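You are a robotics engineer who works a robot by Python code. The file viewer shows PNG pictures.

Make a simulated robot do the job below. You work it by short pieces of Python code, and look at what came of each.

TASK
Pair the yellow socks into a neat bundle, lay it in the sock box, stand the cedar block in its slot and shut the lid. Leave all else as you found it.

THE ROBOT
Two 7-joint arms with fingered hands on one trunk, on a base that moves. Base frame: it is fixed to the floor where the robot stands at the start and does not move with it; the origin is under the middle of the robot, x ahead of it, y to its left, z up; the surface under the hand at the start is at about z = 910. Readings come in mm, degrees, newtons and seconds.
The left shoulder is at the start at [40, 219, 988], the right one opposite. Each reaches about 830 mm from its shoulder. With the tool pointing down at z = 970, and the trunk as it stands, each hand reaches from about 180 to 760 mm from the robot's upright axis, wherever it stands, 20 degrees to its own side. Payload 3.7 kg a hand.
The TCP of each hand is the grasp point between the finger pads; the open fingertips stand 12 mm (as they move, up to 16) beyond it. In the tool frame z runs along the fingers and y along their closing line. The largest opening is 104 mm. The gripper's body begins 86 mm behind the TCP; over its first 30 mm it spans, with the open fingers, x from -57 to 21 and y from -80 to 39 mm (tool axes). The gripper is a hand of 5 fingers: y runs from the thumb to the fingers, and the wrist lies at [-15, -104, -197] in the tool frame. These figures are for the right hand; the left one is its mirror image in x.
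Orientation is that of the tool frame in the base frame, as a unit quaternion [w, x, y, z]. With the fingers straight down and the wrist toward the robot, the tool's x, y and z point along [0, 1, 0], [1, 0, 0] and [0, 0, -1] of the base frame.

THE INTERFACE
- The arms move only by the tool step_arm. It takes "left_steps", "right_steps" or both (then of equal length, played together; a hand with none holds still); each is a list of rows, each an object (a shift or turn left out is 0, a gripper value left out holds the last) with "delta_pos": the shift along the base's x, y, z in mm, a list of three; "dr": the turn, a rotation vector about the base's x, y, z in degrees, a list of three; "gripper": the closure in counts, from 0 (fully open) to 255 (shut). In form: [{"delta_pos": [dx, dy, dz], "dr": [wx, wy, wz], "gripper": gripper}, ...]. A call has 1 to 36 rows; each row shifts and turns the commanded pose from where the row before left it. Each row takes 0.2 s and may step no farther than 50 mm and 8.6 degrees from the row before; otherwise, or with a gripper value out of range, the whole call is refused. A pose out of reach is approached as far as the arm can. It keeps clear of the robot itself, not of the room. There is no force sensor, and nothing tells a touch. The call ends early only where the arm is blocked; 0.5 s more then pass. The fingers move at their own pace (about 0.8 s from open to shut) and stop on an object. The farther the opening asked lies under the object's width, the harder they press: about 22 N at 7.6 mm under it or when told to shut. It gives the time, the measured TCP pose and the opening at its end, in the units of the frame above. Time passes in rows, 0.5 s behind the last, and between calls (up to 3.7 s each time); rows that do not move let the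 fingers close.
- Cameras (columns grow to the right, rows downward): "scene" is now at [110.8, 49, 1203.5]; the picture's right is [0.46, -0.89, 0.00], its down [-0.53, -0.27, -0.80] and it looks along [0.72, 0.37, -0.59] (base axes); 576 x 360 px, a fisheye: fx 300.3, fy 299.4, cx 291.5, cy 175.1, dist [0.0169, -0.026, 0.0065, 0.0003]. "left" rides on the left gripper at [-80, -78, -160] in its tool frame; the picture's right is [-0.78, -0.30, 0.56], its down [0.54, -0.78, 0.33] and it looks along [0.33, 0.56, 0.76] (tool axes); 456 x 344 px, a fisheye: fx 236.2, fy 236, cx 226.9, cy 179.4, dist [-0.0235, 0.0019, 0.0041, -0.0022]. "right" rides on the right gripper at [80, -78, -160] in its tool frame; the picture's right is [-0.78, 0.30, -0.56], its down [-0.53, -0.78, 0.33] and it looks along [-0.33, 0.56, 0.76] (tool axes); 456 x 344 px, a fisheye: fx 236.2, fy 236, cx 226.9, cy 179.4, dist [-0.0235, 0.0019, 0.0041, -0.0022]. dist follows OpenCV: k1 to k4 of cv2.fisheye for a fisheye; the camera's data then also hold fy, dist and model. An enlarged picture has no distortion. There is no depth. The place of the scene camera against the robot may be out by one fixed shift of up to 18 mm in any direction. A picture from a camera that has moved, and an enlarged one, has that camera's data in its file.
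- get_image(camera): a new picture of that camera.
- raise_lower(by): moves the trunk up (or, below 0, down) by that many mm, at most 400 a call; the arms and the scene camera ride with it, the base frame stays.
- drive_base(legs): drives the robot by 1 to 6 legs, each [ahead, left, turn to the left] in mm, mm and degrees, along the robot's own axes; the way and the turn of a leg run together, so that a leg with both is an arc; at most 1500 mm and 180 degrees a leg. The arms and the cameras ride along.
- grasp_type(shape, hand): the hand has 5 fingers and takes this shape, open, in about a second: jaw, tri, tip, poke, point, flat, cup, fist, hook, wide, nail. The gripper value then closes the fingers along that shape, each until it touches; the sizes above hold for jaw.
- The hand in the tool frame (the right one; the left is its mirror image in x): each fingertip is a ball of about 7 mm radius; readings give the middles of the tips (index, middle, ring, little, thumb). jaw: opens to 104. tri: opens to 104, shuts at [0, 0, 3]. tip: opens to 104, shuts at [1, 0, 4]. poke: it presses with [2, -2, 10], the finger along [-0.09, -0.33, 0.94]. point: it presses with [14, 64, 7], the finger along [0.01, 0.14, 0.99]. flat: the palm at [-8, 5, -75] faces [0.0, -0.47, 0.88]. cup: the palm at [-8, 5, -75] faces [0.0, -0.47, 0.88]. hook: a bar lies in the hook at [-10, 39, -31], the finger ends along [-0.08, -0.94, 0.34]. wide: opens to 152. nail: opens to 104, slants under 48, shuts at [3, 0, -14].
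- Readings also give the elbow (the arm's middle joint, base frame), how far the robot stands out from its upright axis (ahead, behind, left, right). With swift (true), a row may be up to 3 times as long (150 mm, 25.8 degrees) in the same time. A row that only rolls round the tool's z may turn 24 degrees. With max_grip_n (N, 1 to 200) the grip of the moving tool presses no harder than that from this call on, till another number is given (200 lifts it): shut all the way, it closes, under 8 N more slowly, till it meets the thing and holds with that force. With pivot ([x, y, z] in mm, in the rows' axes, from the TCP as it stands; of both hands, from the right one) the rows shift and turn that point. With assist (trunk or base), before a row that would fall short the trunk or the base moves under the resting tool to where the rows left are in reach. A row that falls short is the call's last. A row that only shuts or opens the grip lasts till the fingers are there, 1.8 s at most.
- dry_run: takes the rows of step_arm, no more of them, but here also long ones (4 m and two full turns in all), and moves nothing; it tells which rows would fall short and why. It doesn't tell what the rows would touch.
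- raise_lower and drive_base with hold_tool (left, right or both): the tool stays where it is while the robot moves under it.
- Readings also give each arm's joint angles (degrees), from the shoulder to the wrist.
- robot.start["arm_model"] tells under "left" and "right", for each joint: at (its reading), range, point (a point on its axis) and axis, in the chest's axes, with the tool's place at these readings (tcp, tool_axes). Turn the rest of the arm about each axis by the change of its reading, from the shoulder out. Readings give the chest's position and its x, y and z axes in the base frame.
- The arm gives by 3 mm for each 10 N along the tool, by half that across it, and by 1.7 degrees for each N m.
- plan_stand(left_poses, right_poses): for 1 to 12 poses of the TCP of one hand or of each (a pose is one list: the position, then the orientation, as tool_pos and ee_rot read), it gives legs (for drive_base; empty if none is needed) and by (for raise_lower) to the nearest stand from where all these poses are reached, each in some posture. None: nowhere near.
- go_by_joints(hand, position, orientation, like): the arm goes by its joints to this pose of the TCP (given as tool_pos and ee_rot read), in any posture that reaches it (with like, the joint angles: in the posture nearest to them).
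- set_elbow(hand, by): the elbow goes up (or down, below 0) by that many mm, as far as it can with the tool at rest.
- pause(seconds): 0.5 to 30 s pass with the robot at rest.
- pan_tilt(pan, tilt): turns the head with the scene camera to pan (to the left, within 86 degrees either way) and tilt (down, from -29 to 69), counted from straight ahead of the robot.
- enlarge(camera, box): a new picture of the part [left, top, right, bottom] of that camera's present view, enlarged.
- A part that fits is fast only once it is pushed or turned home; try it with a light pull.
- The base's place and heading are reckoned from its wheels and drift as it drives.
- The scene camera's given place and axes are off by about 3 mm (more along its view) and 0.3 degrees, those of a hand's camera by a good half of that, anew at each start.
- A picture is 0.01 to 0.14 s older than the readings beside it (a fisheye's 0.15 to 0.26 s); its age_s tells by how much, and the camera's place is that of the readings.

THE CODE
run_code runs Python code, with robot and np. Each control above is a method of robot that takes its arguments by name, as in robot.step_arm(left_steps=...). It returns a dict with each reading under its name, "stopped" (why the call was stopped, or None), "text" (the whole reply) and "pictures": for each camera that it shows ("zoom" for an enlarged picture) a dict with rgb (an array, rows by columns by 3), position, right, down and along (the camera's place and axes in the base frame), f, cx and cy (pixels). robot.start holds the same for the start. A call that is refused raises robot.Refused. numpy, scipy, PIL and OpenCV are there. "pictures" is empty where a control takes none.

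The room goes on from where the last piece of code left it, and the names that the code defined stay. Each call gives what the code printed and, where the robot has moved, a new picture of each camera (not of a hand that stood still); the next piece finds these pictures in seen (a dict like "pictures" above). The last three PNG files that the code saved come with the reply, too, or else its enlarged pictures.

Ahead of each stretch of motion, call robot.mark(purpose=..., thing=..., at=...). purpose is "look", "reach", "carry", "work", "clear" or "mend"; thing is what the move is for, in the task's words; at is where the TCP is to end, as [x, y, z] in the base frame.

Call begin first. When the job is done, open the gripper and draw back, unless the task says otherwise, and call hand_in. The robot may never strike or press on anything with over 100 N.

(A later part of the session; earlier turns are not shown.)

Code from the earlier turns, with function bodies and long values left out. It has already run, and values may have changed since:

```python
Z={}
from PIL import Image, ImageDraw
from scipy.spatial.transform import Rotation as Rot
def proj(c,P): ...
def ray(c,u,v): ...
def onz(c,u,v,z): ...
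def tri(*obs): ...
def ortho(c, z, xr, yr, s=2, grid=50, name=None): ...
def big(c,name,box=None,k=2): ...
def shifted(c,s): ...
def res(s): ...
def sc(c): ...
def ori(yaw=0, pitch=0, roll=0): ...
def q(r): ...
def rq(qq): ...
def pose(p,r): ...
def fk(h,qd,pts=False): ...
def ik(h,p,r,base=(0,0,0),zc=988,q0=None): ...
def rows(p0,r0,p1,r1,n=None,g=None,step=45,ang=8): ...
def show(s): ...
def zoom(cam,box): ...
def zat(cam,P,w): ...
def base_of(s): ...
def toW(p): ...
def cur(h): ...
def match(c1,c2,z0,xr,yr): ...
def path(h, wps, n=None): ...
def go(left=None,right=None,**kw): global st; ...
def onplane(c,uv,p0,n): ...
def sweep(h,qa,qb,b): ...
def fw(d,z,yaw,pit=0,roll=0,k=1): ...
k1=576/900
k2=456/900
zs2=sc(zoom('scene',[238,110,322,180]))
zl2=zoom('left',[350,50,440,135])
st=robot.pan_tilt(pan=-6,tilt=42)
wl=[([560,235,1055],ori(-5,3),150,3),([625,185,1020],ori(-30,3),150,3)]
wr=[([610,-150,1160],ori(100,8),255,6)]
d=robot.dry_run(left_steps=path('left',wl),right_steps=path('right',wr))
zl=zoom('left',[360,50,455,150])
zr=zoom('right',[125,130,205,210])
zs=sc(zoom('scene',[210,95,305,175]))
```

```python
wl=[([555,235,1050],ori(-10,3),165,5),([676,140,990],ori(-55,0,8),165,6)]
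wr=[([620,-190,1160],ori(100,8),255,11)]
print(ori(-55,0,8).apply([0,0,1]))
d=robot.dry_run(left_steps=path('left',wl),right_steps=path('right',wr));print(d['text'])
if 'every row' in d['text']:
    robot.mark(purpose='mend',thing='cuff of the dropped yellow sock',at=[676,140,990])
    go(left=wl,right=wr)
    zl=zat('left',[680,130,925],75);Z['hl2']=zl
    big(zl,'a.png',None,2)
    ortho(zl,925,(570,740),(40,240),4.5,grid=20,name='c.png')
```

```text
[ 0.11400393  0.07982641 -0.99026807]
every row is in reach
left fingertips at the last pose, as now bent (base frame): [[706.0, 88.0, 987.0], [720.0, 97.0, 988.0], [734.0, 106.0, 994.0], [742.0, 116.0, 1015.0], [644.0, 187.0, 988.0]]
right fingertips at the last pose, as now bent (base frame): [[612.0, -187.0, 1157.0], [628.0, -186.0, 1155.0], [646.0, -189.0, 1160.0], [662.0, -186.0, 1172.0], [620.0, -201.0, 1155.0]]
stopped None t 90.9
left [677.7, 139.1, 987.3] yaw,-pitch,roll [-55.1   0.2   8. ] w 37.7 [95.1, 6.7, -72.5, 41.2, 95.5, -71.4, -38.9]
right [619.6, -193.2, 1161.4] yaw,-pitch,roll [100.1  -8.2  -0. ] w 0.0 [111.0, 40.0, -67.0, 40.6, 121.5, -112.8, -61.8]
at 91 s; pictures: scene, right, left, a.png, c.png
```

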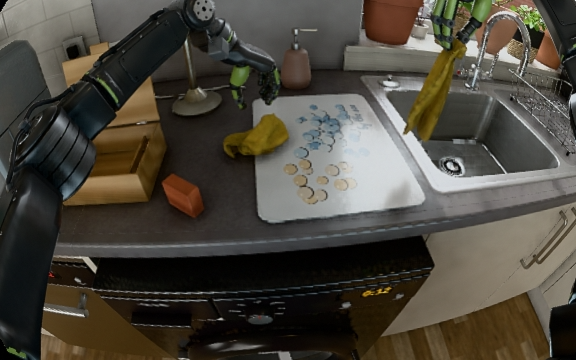

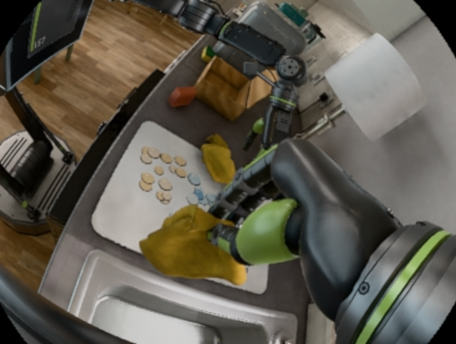

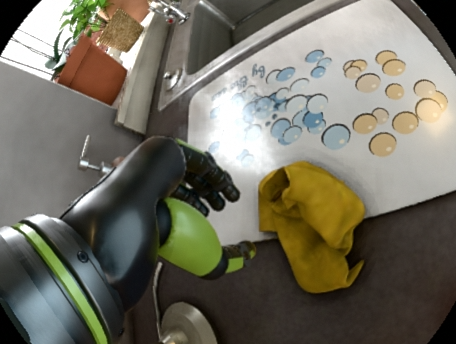

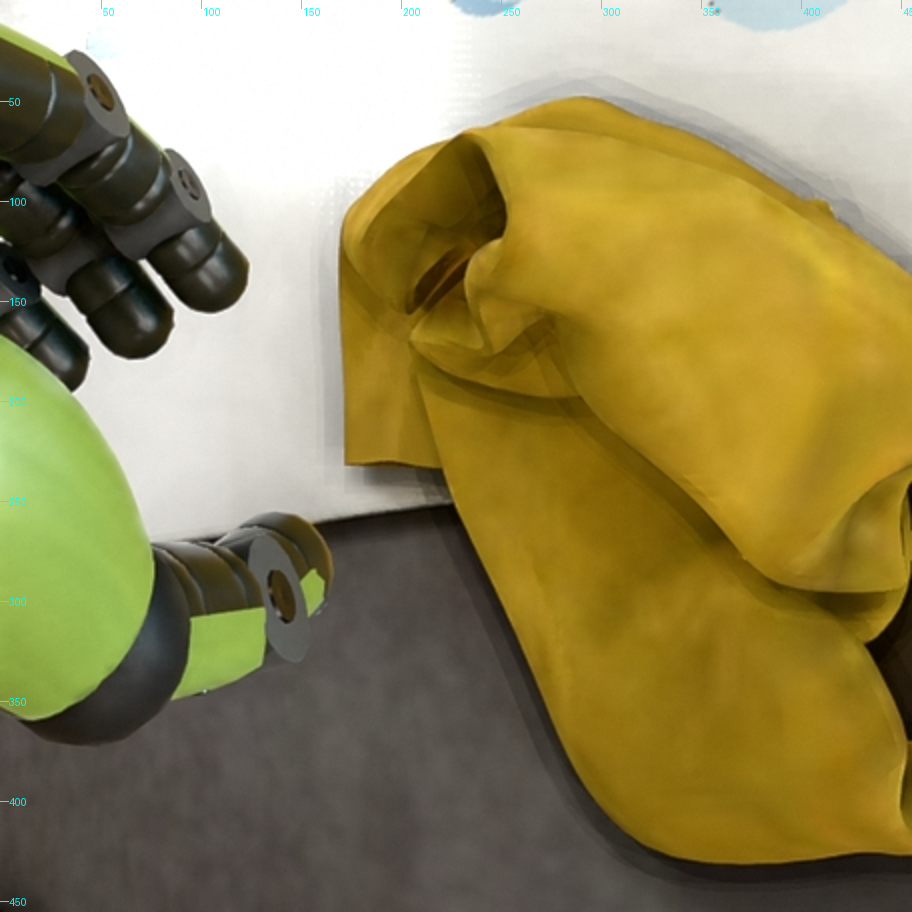

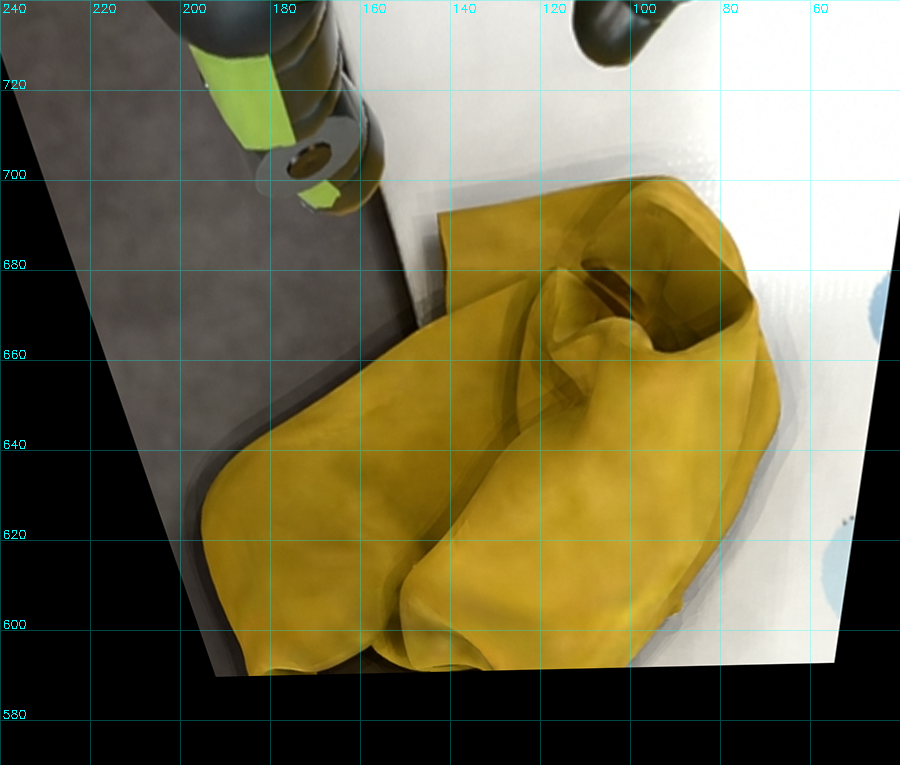

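```python
rC=ori(-71,3,15)
wl=[([684,134,958],rC,193,3),([687,134,940],rC,193,1),([688.5,134,930.5],rC,193,1)]
d=robot.dry_run(left_steps=path('left',wl));print(d['text'])
if 'every row' in d['text']:
    robot.mark(purpose='mend',thing='cuff of the dropped yellow sock',at=[688,134,931])
    go(left=wl);print(st['left_fingertips'])
    p,r=cur('left');print((p+r.apply(st['left_fingertips'])).round(1))
    zl=zat('left',p,60);big(zl,'a.png',None,2)
```

```text
every row is in reach
left fingertips at the last pose, as now bent (base frame): [[692.0, 108.0, 929.0], [707.0, 113.0, 934.0], [722.0, 118.0, 942.0], [733.0, 121.0, 958.0], [680.0, 158.0, 929.0]]
stopped None t 93.1
left [688.6, 134.8, 931.4] yaw,-pitch,roll [-71.1  -3.3  14.8] w 25.6 [87.1, 7.2, -67.9, 40.8, 97.4, -67.3, -61.7]
[[-5.5, 19.9, 3.7], [11.2, 18.4, 3.7], [27.9, 21.3, -0.2], [43.2, 22.0, -12.3], [0.6, -20.2, 2.4]]
[[691.  114.3 927.6]
 [705.7 121.2 931.8]
 [720.8 123.8 940. ]
 [731.8 127.7 955.6]
 [683.3 154.2 928.1]]
at 93 s; pictures: scene, left, a.png
```

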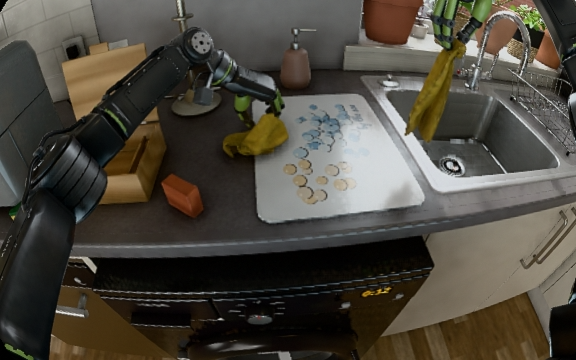

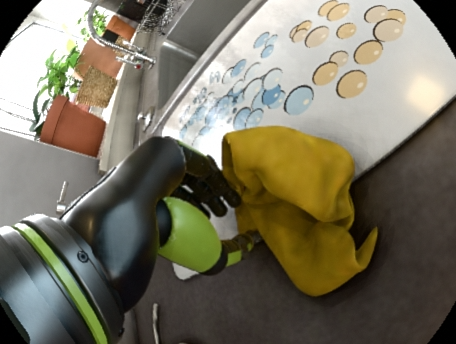

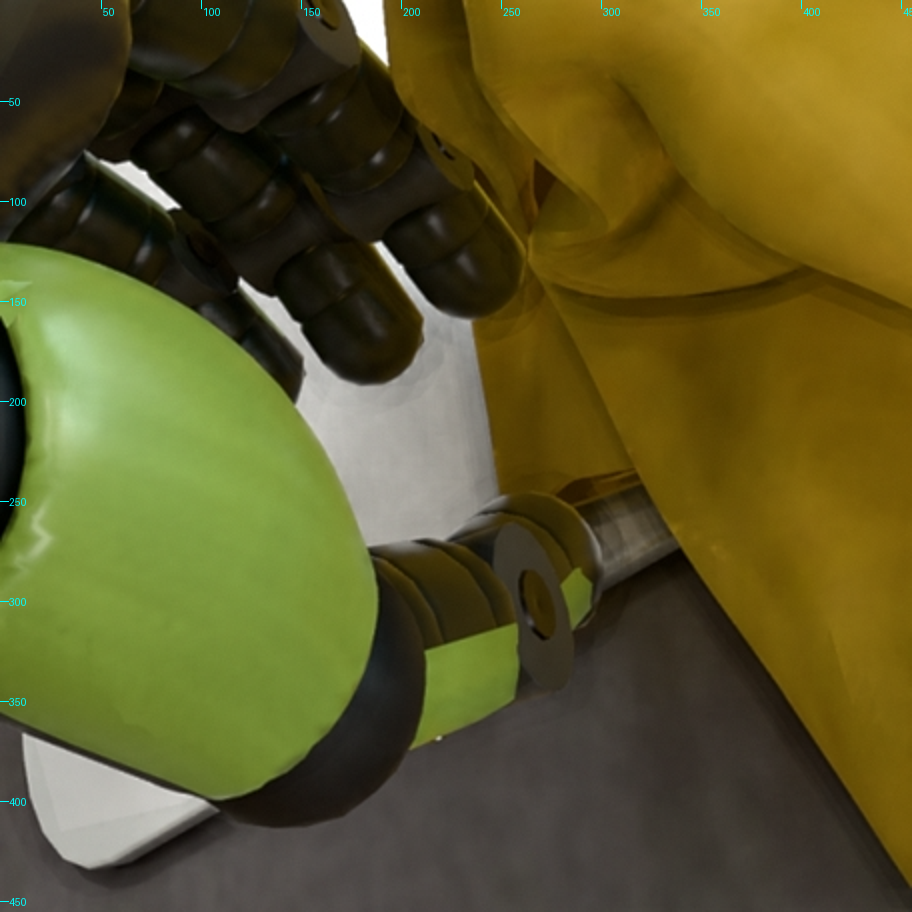

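```python
robot.mark(purpose='mend',thing='cuff of the dropped yellow sock (pinch)',at=[684,134,929])
st=robot.step_arm(left_steps=[{'delta_pos':[-5,-1.5,-0.5]},{'delta_pos':[0,0,-2]},{'gripper':255},{}])
show(st);print(st['left_fingertips'])
p,r=cur('left');print((p+r.apply(st['left_fingertips'])).round(1))
zl=zat('left',p,60);big(zl,'a.png',None,2)
```

```text
stopped None
time_s 94.9
left_tool_pos [683.5, 133.1, 930.6]
left_ee_rot [0.008, 0.977, 0.169, 0.132]
left_grip_width 0.0
left_joint angles [87.3, 8.7, -70.6, 43.7, 99.3, -65.9, -60.1]
right_tool_pos [620.0, -193.5, 1159.3]
right_ee_rot [-0.006, -0.088, 0.994, 0.071]
right_grip_width 0.0
right_joint angles [111.0, 39.8, -67.0, 40.2, 121.4, -112.9, -62.0]
robot x, y, heading [44.7, -21.7, 14.9]
chest position [48.9, -26.2, 1077.8]
[[-6.1, 5.1, 5.5], [11.1, 3.9, 3.9], [28.9, 2.0, -0.3], [43.0, 4.4, -11.4], [-0.7, -10.9, 2.7]]
[[681.1 126.4 924. ]
 [695.9 133.2 929.9]
 [710.3 140.8 938.4]
 [721.  142.9 952.8]
 [680.  143.2 927.2]]
at 95 s; pictures: scene, left, a.png
```

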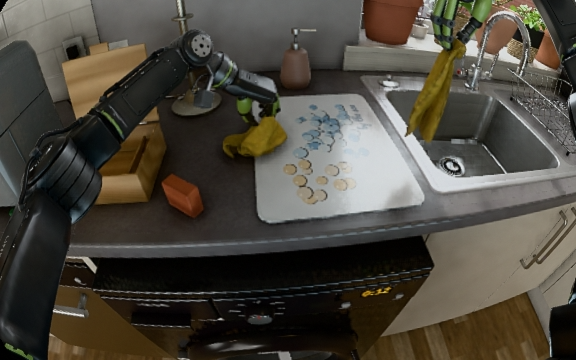

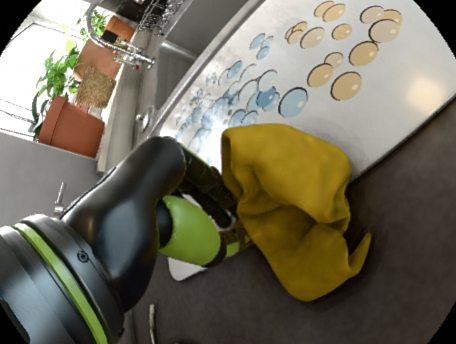

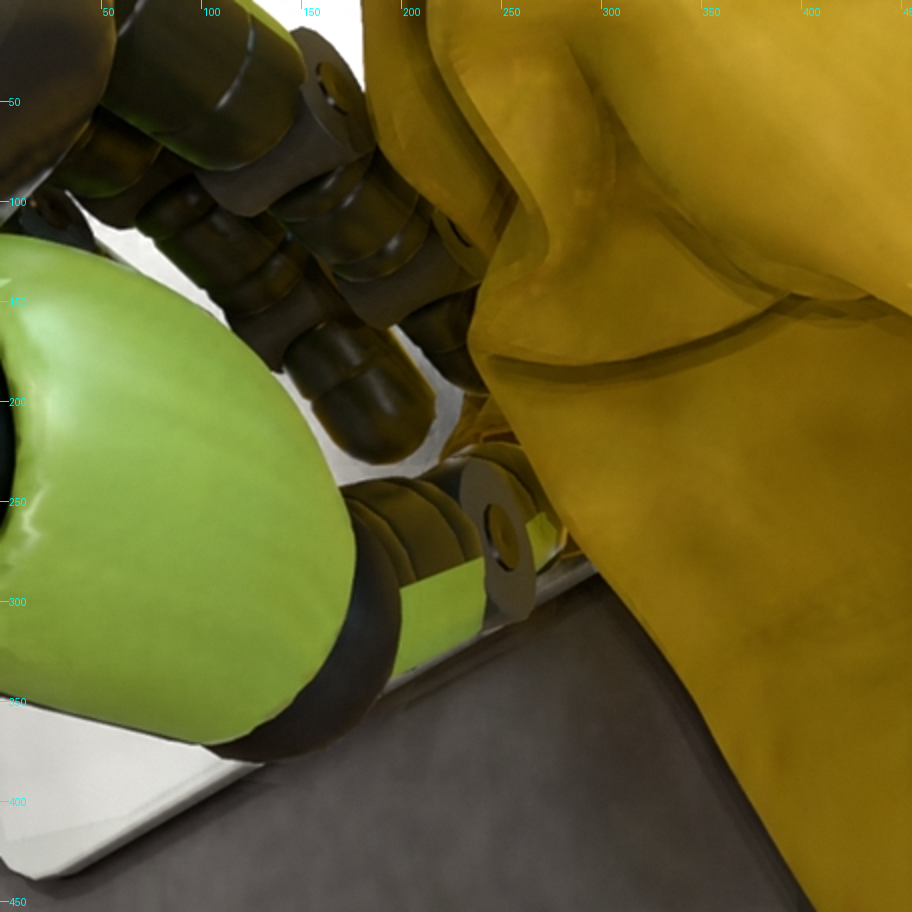

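```python
wl=[([682,133,955],rC,255,2),([668,120,1020],ori(-68,8,12),255,3),([645,95,1090],ori(-65,15,8),255,3)]
d=robot.dry_run(left_steps=path('left',wl));print(d['text'])
if 'every row' in d['text']:
    robot.mark(purpose='mend',thing='dropped yellow sock (lift by the cuff)',at=[645,95,1090])
    go(left=wl)
    zs=sc(zoom('scene',[210,30,360,180]));zr=zoom('right',[160,80,280,200])
```

```text
every row is in reach
left fingertips at the last pose, as now bent (base frame): [[640.0, 89.0, 1086.0], [654.0, 99.0, 1088.0], [669.0, 107.0, 1094.0], [680.0, 115.0, 1108.0], [644.0, 100.0, 1086.0]]
stopped None t 98.4
left [644.8, 95.0, 1088.9] yaw,-pitch,roll [-65.3 -14.7   8.4] w 0.0 [97.9, 12.0, -64.5, 52.3, 105.3, -70.3, -40.5]
at 98 s; pictures: scene, left, 175_zoom.png, 176_zoom.png
```

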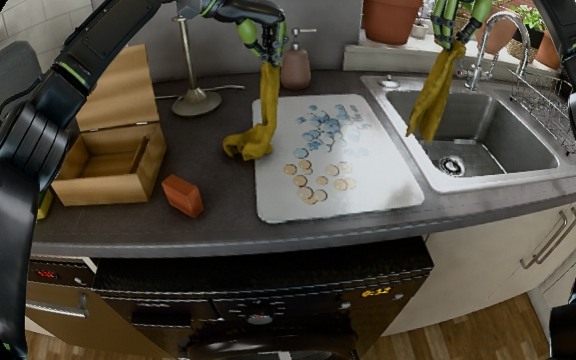

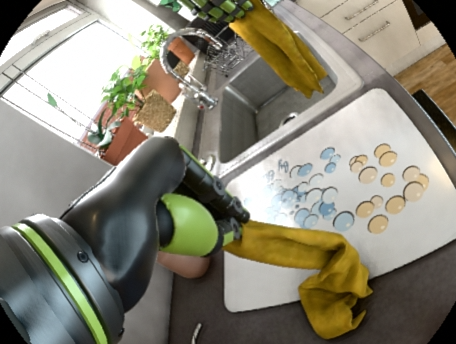

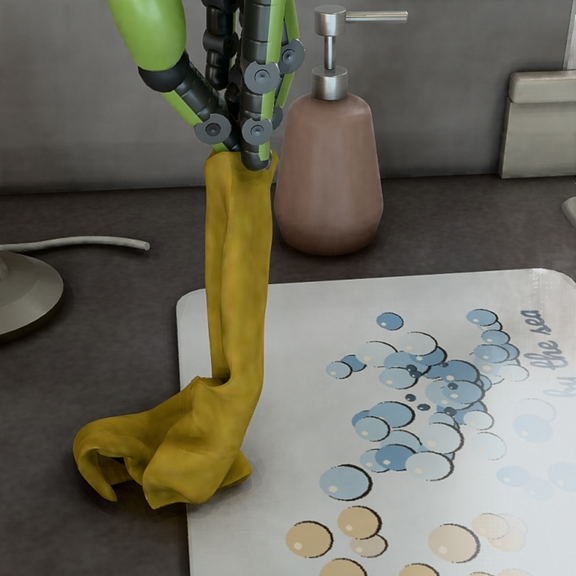

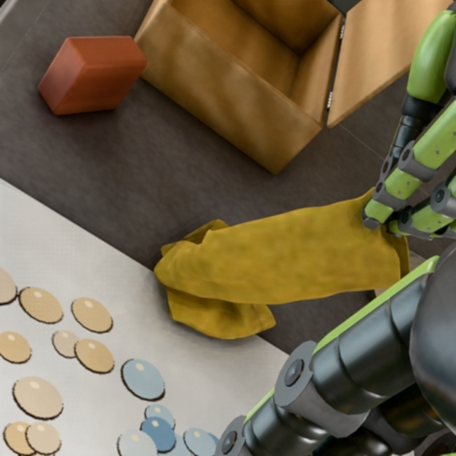

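```python
wl=[([620,70,1200],ori(-65,30,5),255,4),([600,20,1310],ori(-65,45,2),255,4),([590,-45,1345],ori(-65,50,0),255,3)]
d=robot.dry_run(left_steps=path('left',wl));print(d['text'])
if 'every row' in d['text']:
    robot.mark(purpose='mend',thing='dropped yellow sock (hang it straight)',at=[590,-45,1345])
    go(left=wl)
    st=robot.pause(seconds=0.5)
    zs=sc(zoom('scene',[250,0,470,200]));Z['hs2']=zs
    zl=zoom('left',[210,130,430,344]);Z['hl3']=zl
```

```text
every row is in reach
left fingertips at the last pose, as now bent (base frame): [[585.0, -52.0, 1345.0], [601.0, -45.0, 1344.0], [615.0, -34.0, 1346.0], [625.0, -20.0, 1355.0], [591.0, -44.0, 1343.0]]
stopped None t 104.9
left [589.7, -44.8, 1346.1] yaw,-pitch,roll [-64.9 -50.1  -0.5] w 0.0 [109.4, 1.2, -48.2, 47.2, 115.8, -54.9, -27.9]
at 105 s; pictures: scene, left, 181_zoom.png, 182_zoom.png
```

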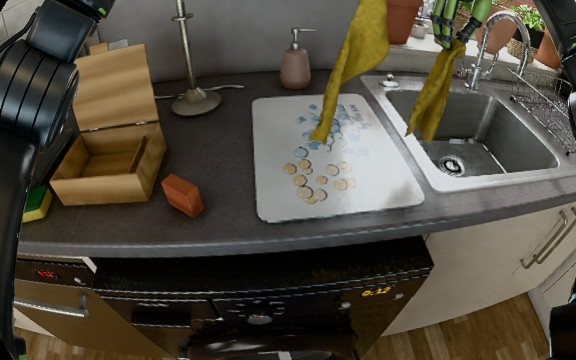

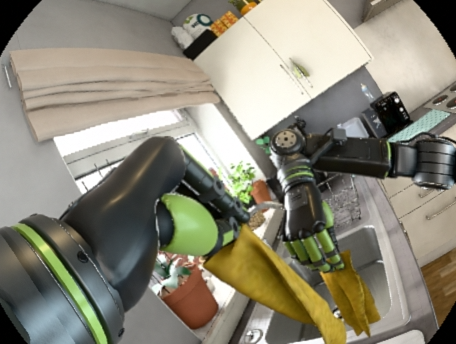

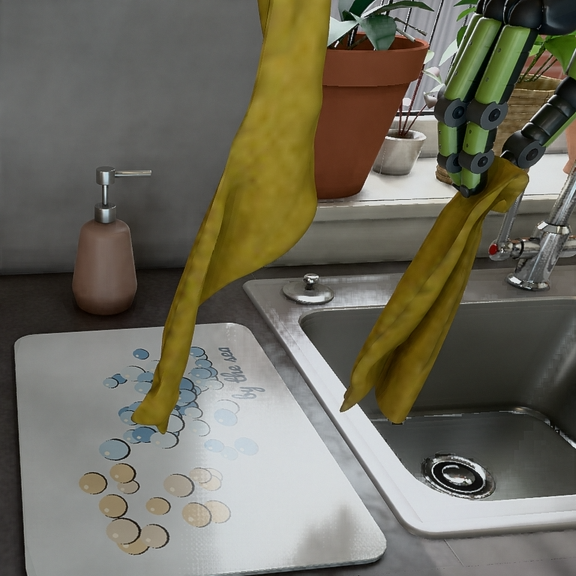

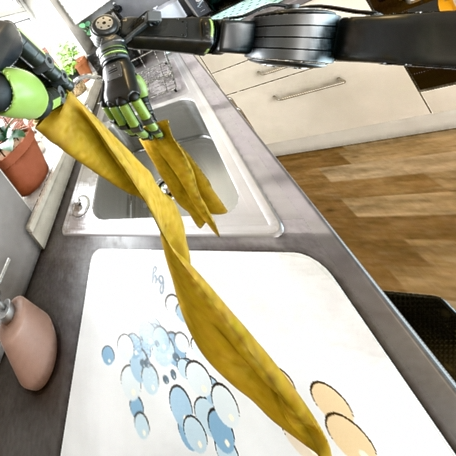

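```python
pic=robot.get_image(camera='right')['pictures']['right']
print([proj(pic,[590,-45,z]).round() for z in (1340,1250,1150,1050,950)])
zr=zoom('right',[150,0,370,220]);Z['hr3']=zr
zs=sc(zoom('scene',[280,0,420,160]));Z['hs3']=zs
big(zr,'a.png',None,2);big(zs,'b.png',None,1.6);big(Z['hl3'],'c.png',None,2)
```

```text
[array([360.,  23.]), array([300.,  72.]), array([243., 123.]), array([202., 161.]), array([174., 188.])]
at 109 s; pictures: a.png, b.png, c.png
```

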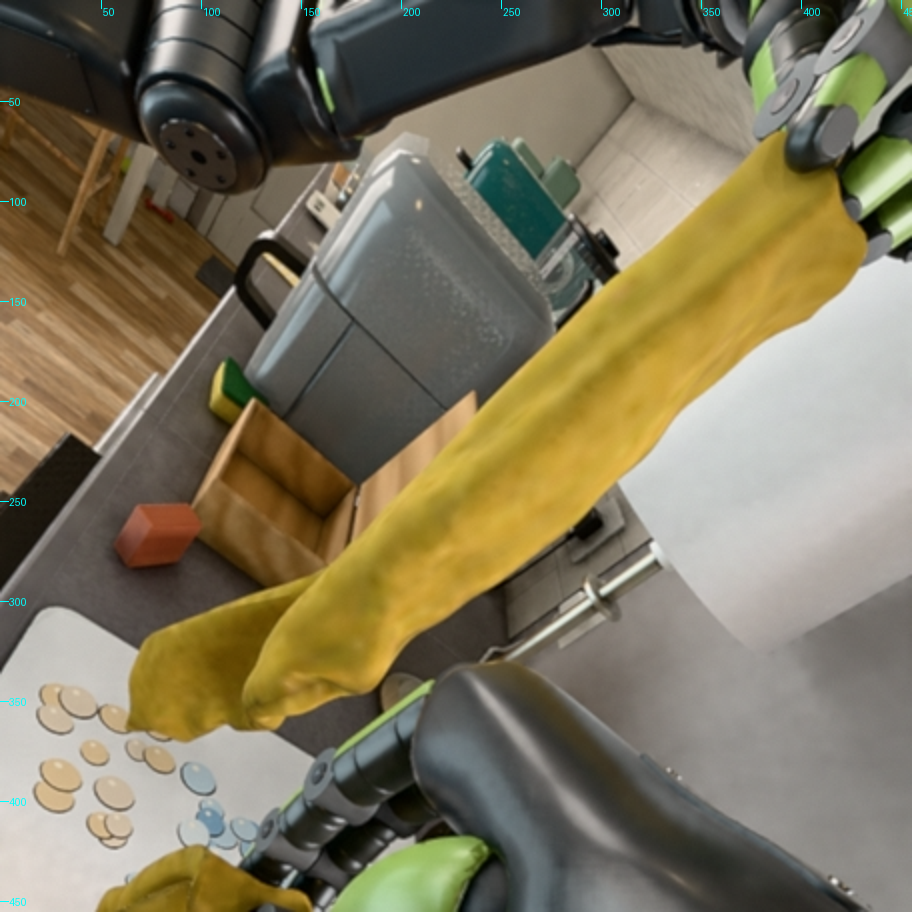

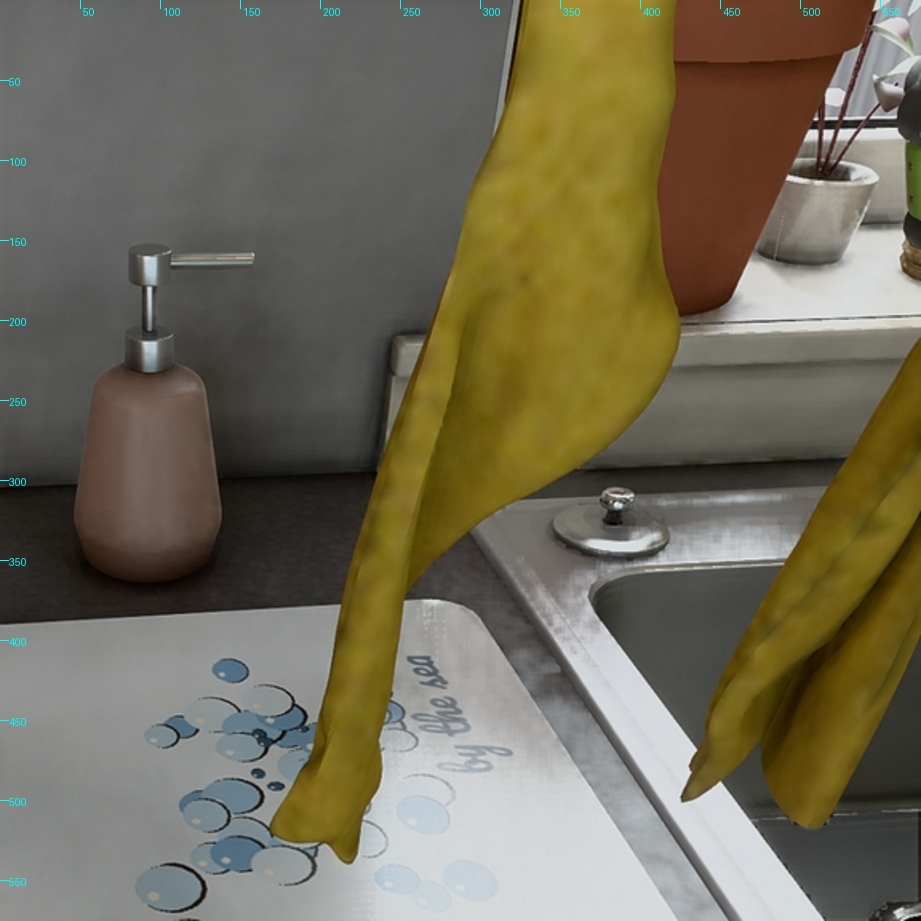

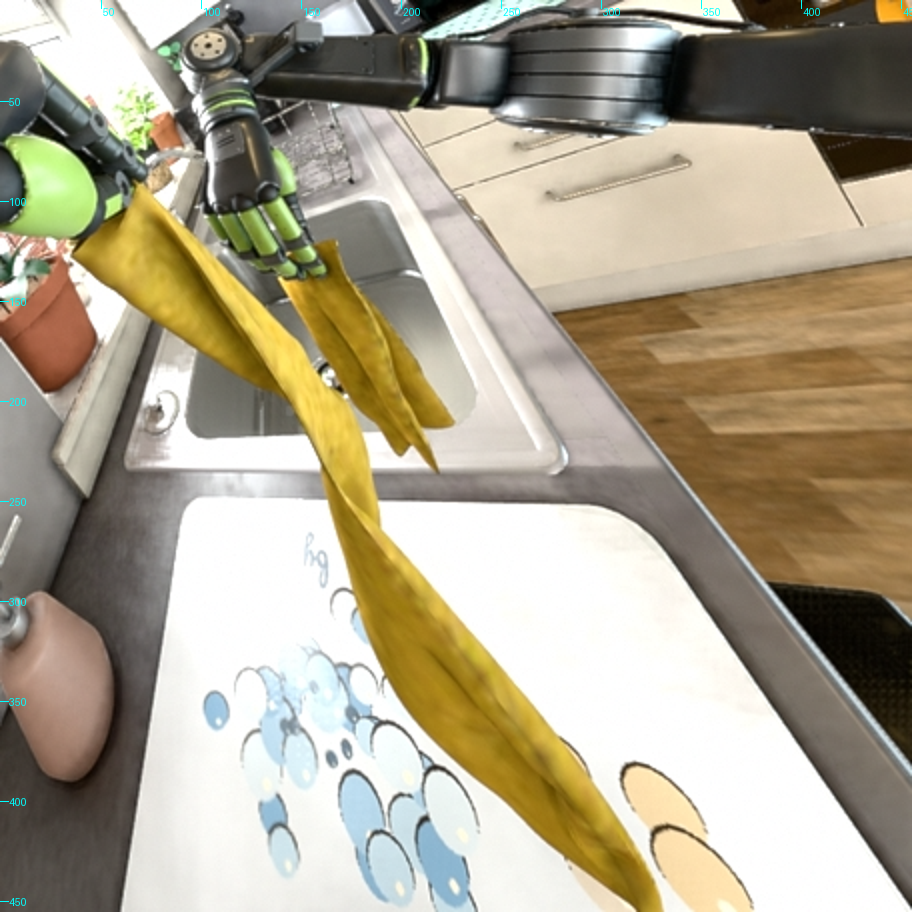

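```python
print('toe tip',tri((Z['hs3'],217,538),(Z['hr3'],64,363)),'heel',tri((Z['hs3'],423,212),(Z['hr3'],124,352)))
B,ZC=base_of(st)
pl,rl=cur('left')
def rollpath(sgn,p1,tilt,ang=180,n=12):
    out=[]
    for i in range(1,n+1):
        t=i/n
        out.append((pl+(np.array(p1)-pl)*t,ori(-65,50+(tilt-50)*min(1,2*t))*Rot.from_euler('z',sgn*ang*t,degrees=True),255,2))
    return out
for sgn in (1,-1):
    for zc in (ZC,ZC+100):
        qq=st['left_joint angles'];res_=[]
        for p,r,_,_ in rollpath(sgn,[585,-100,1340],80):
            qq,e_=ik('left',p,r,B,zc,qq);res_.append(e_)
        print(sgn,round(zc),qq,res_)
    print(robot.dry_run(left_steps=path('left',rollpath(sgn,[585,-100,1340],80)))['text'].split('\n')[0])
```

```text
toe tip (array([552.5, -26.3, 982.3]), [1.6, 1.6]) heel (array([ 586.7, -103.6, 1139.3]), [8.0, 8.0])
1 1077 [ 115.   -6.  -47.   62.   90.  -88. -170.] [0.0, 0.0, 7.5, 19.6, 28.4, 32.6, 40.0, 43.2, 44.9, 54.8, 70.6, 87.9]
1 1177 [ 106.   -2.  -55.   73.   90.  -82. -170.] [0.0, 0.0, 0.0, 0.0, 0.0, 0.0, 3.6, 4.5, 12.4, 28.3, 46.8, 63.3]
left hand would fall short: row 6, 7, 8, 9, 10, 11, 13, 14, 15, 16, 17, 18, 19, 20, 21, 22, 23, 24 (row 6: the arm is stretched; short by 2.0 mm and 8.0 degrees; the last pose is in reach with the trunk moved by 150.0 mm; with assist the robot looks for a place from which the rows are in reach)
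-1 1077 [132. -21. -53.   8. 105. -94. 148.] [0.0, 0.0, 0.0, 0.0, 0.0, 0.0, 0.0, 0.0, 0.0, 0.0, 0.0, 13.9]
-1 1177 [ 101.  -21.  -18.   50.   59. -104.  163.] [0.0, 0.0, 0.0, 0.0, 0.0, 0.0, 0.0, 0.0, 0.0, 0.0, 0.0, 0.0]
left hand would fall short: row 23, 24 (row 23: the arm is stretched; short by 3.0 mm and 7.0 degrees; the last pose is in reach with the trunk moved by 150.0 mm; with assist the robot looks for a place from which the rows are in reach)
at 115 s; pictures: scene
```

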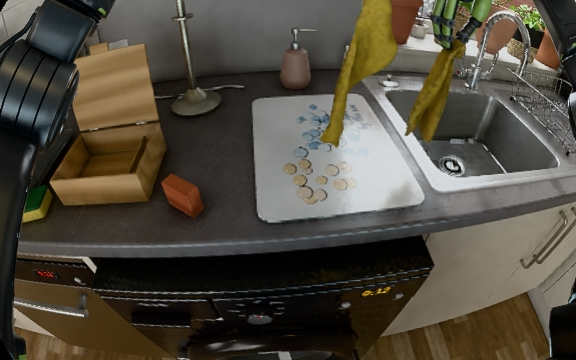

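```python
def rolled(yaw,tilt,ang): return ori(yaw,tilt)*Rot.from_euler('z',-ang,degrees=True)
for ang in (150,170):
    qq=st['left_joint angles']
    for p,r,_,_ in rollpath(-1,[590,-95,1300],80,ang): qq,e_=ik('left',p,r,B,ZC,qq)
    print(ang,qq,e_)
    for nm,p,r in [('mid',[565,-20,1200],rolled(-65,75,ang)),('heel',[545,70,1115],rolled(-65,70,ang)),('open',[575,150,1060],rolled(-65,65,ang)),('apex',[580,50,1095],rolled(-65,65,ang)),('close',[590,-100,965],rolled(-60,60,ang))]:
        qq,e_=ik('left',p,r,B,ZC,qq);print('  ',nm,qq,e_,'cam',(np.array(p)+r.apply([-80,-78,-160])).round(),'wrist',(np.array(p)+r.apply([15,-104,-197])).round(),'ridge',r.apply([1,0,0]).round(2))
```

```text
150 [109. -14. -35.  54.  64. -92. 147.] 0.0
   mid [  91.    0.  -38.   83.   65. -100.  152.] 0.0 cam [ 539.  108. 1345.] wrist [ 435.  106. 1331.] ridge [-0.84 -0.25 -0.48]
   heel [  79.   14.  -36.   99.   68. -103.  148.] 0.0 cam [ 524.  186. 1271.] wrist [ 420.  185. 1260.] ridge [-0.86 -0.21 -0.47]
   open [  74.   22.  -36.   93.   68. -100.  134.] 0.0 cam [ 560.  253. 1225.] wrist [ 455.  253. 1218.] ridge [-0.87 -0.17 -0.45]
   apex [  82.    9.  -42.   89.   64. -101.  144.] 0.0 cam [ 565.  153. 1260.] wrist [ 460.  153. 1253.] ridge [-0.87 -0.17 -0.45]
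   close [ 74.  -9. -59.  81.  47. -93. 159.] 0.0 cam [ 574.  -11. 1138.] wrist [ 469.  -20. 1135.] ridge [-0.88 -0.22 -0.43]
170 [116. -17. -33.  35.  75. -95. 153.] 0.0
   mid [  95.   -2.  -36.   72.   76. -103.  164.] 0.0 cam [ 569.  126. 1329.] wrist [ 466.  115. 1347.] ridge [-0.91 -0.38 -0.17]
   heel [  82.   12.  -36.   89.   78. -107.  161.] 0.0 cam [ 554.  206. 1255.] wrist [ 451.  193. 1276.] ridge [-0.92 -0.36 -0.16]
   open [  79.   19.  -38.   82.   76. -107.  147.] 0.0 cam [ 589.  274. 1210.] wrist [ 488.  260. 1234.] ridge [-0.92 -0.35 -0.16]
   apex [  85.    7.  -41.   78.   74. -106.  156.] 0.0 cam [ 594.  174. 1245.] wrist [ 493.  160. 1269.] ridge [-0.92 -0.35 -0.16]
   close [ 77. -11. -57.  72.  59. -95. 169.] 0.0 cam [ 600.   13. 1124.] wrist [ 501.  -12. 1150.] ridge [-0.9  -0.42 -0.15]
at 115 s; pictures: none, as the robot has not moved
```

```python
pl,rl=cur('left')
wl=rollpath(-1,[590,-95,1305],78,160,11)
d=robot.dry_run(left_steps=path('left',wl));print(d['text'])
if 'every row' in d['text']:
    robot.mark(purpose='mend',thing='dropped yellow sock (turn it to match the other)',at=[590,-95,1305])
    go(left=wl)
    st=robot.pause(seconds=1.0)
    zs=sc(zoom('scene',[290,0,470,190]));zr=zoom('right',[130,0,370,240])
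    big(zr,'a.png',None,2);big(zs,'b.png',None,1.6)
```

```text
every row is in reach
left fingertips at the last pose, as now bent (base frame): [[598.0, -97.0, 1304.0], [582.0, -104.0, 1299.0], [565.0, -105.0, 1295.0], [547.0, -99.0, 1292.0], [587.0, -100.0, 1306.0]]
stopped None t 120.1
left [590.2, -97.0, 1304.8] yaw,-pitch,roll [ 55.   66.8 -57.6] w 0.0 [126.1, -8.5, -70.4, 39.0, 108.2, -80.9, 148.1]
at 121 s; pictures: scene, left, a.png, b.png
```

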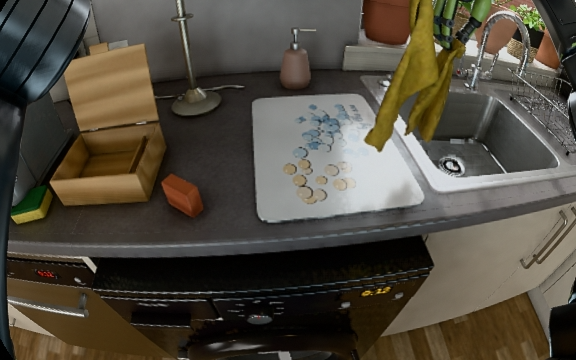

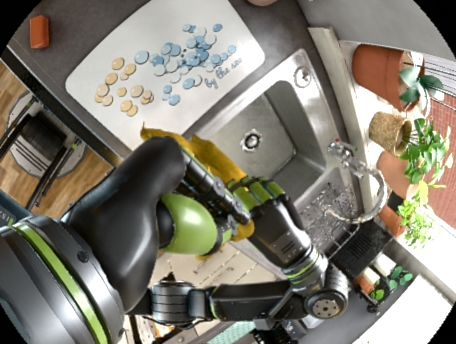

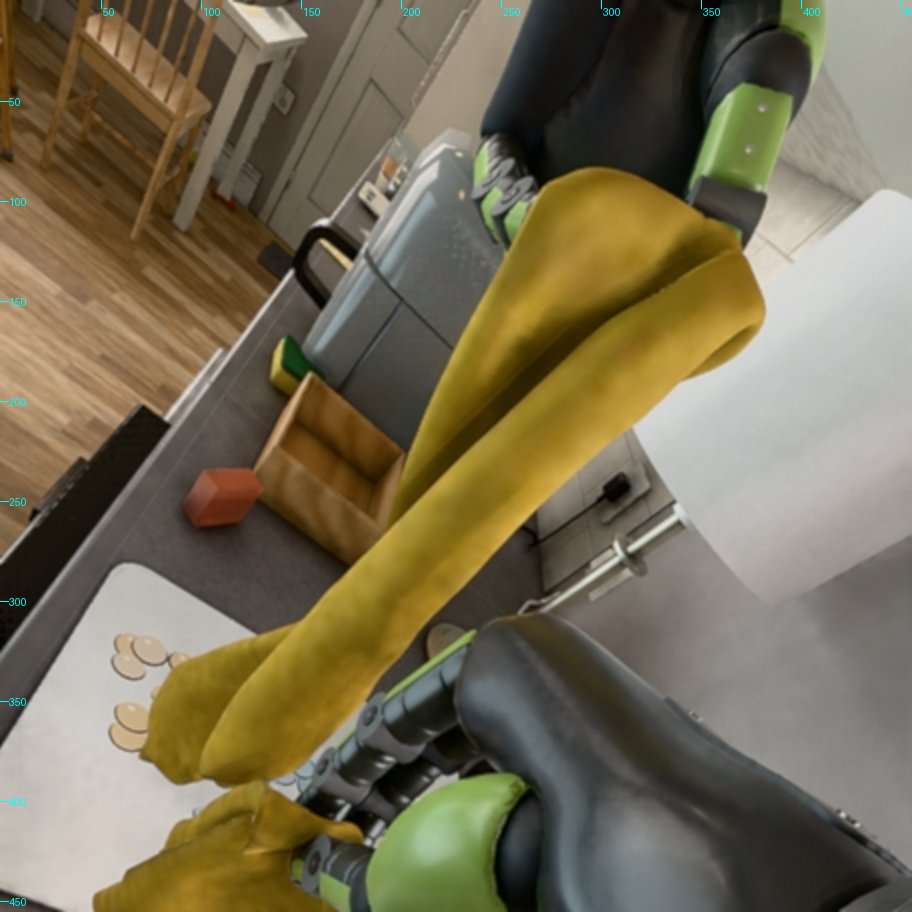

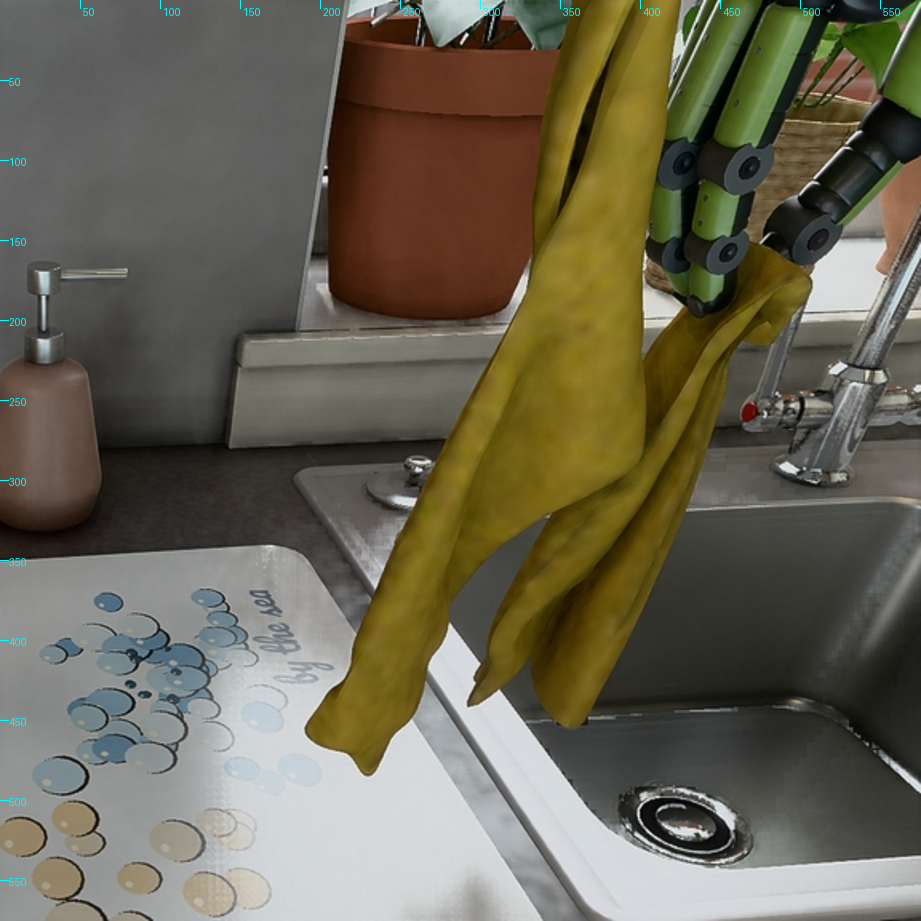

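```python
pl,rl=cur('left')
wl=[]
for i in range(1,11):
    t=i/10
    wl.append((pl+(np.array([560,10,1325])-pl)*t,rolled(-65,78-28*max(0,2*t-1),160*(1-t)),255,2))
wl+=[([520,65,1320],ori(-35,50),255,4),([490,105,1315],ori(0,50),255,5)]
d=robot.dry_run(left_steps=path('left',wl));print(d['text'])
if 'every row' in d['text']:
    robot.mark(purpose='mend',thing='dropped yellow sock (bring its toe over the laying place)',at=[490,105,1315])
    go(left=wl)
    st=robot.pause(seconds=1.0)
    zs=sc(zoom('scene',[170,0,370,200]));zr=zoom('right',[110,0,330,220])
    big(zr,'a.png',None,2);big(zs,'b.png',None,1.6)
```

```text
every row is in reach
left fingertips at the last pose, as now bent (base frame): [[493.0, 98.0, 1313.0], [496.0, 116.0, 1313.0], [489.0, 133.0, 1315.0], [481.0, 148.0, 1323.0], [490.0, 108.0, 1314.0]]
stopped None t 131.2
left [489.7, 105.4, 1315.1] yaw,-pitch,roll [  0.3 -49.8  -0.5] w 0.0 [165.9, 27.3, -117.2, 111.0, 67.0, -50.0, 91.1]
at 132 s; pictures: scene, left, a.png, b.png
```

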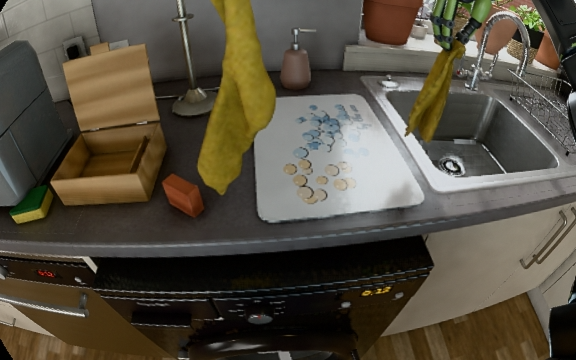

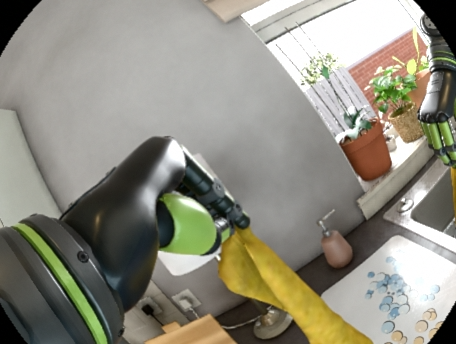

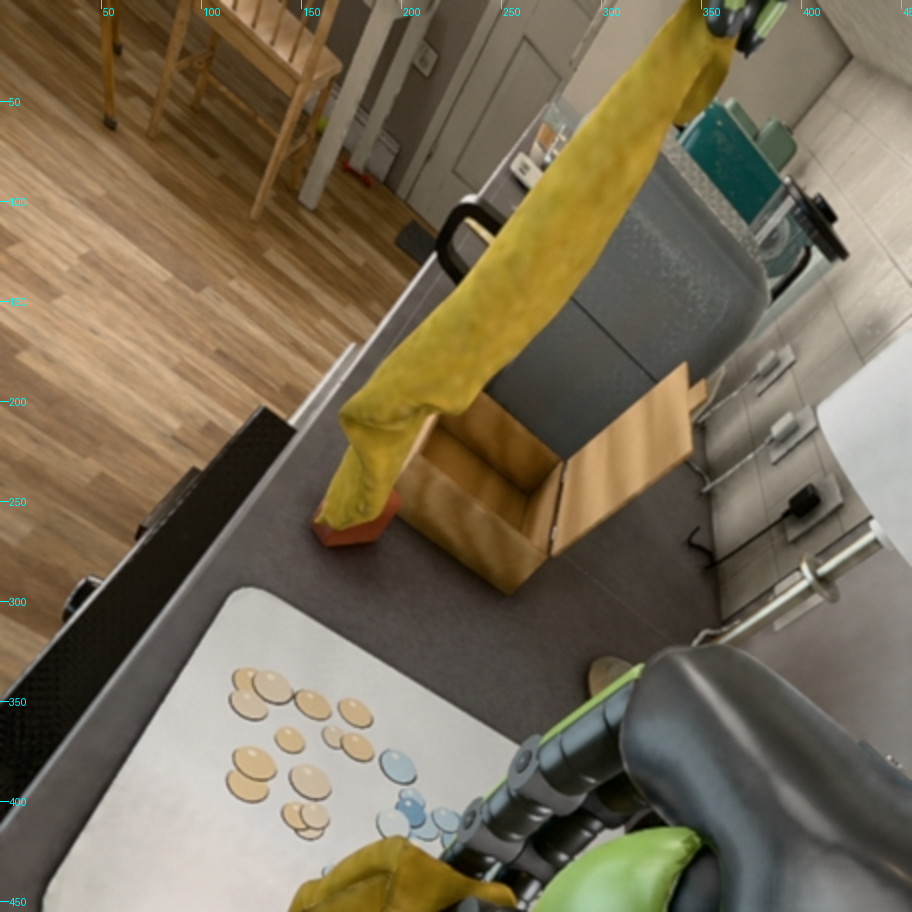

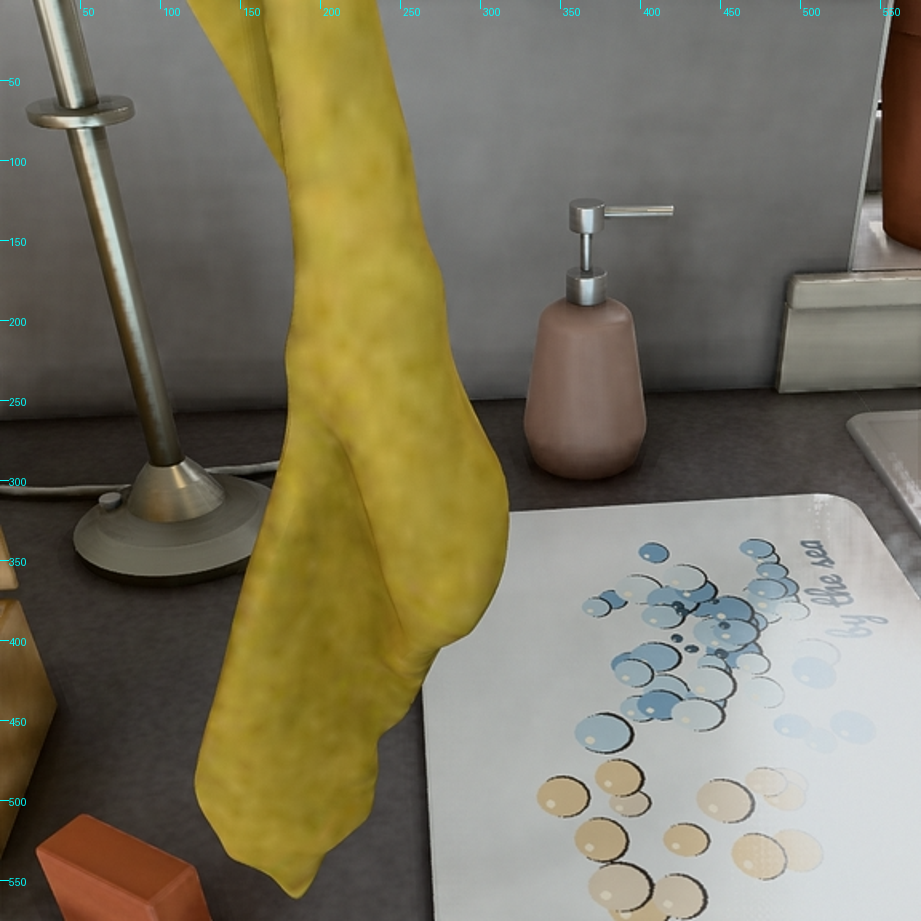

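```python
st=robot.pause(seconds=2)
zs=sc(zoom('scene',[170,0,370,200]));zr=zoom('right',[150,20,310,180]);zl=zoom('left',[200,190,420,344])
big(zr,'a.png',None,2);big(zs,'b.png',None,1.6);big(zl,'c.png',None,2)
```

```text
at 137 s; pictures: scene, a.png, b.png, c.png
```

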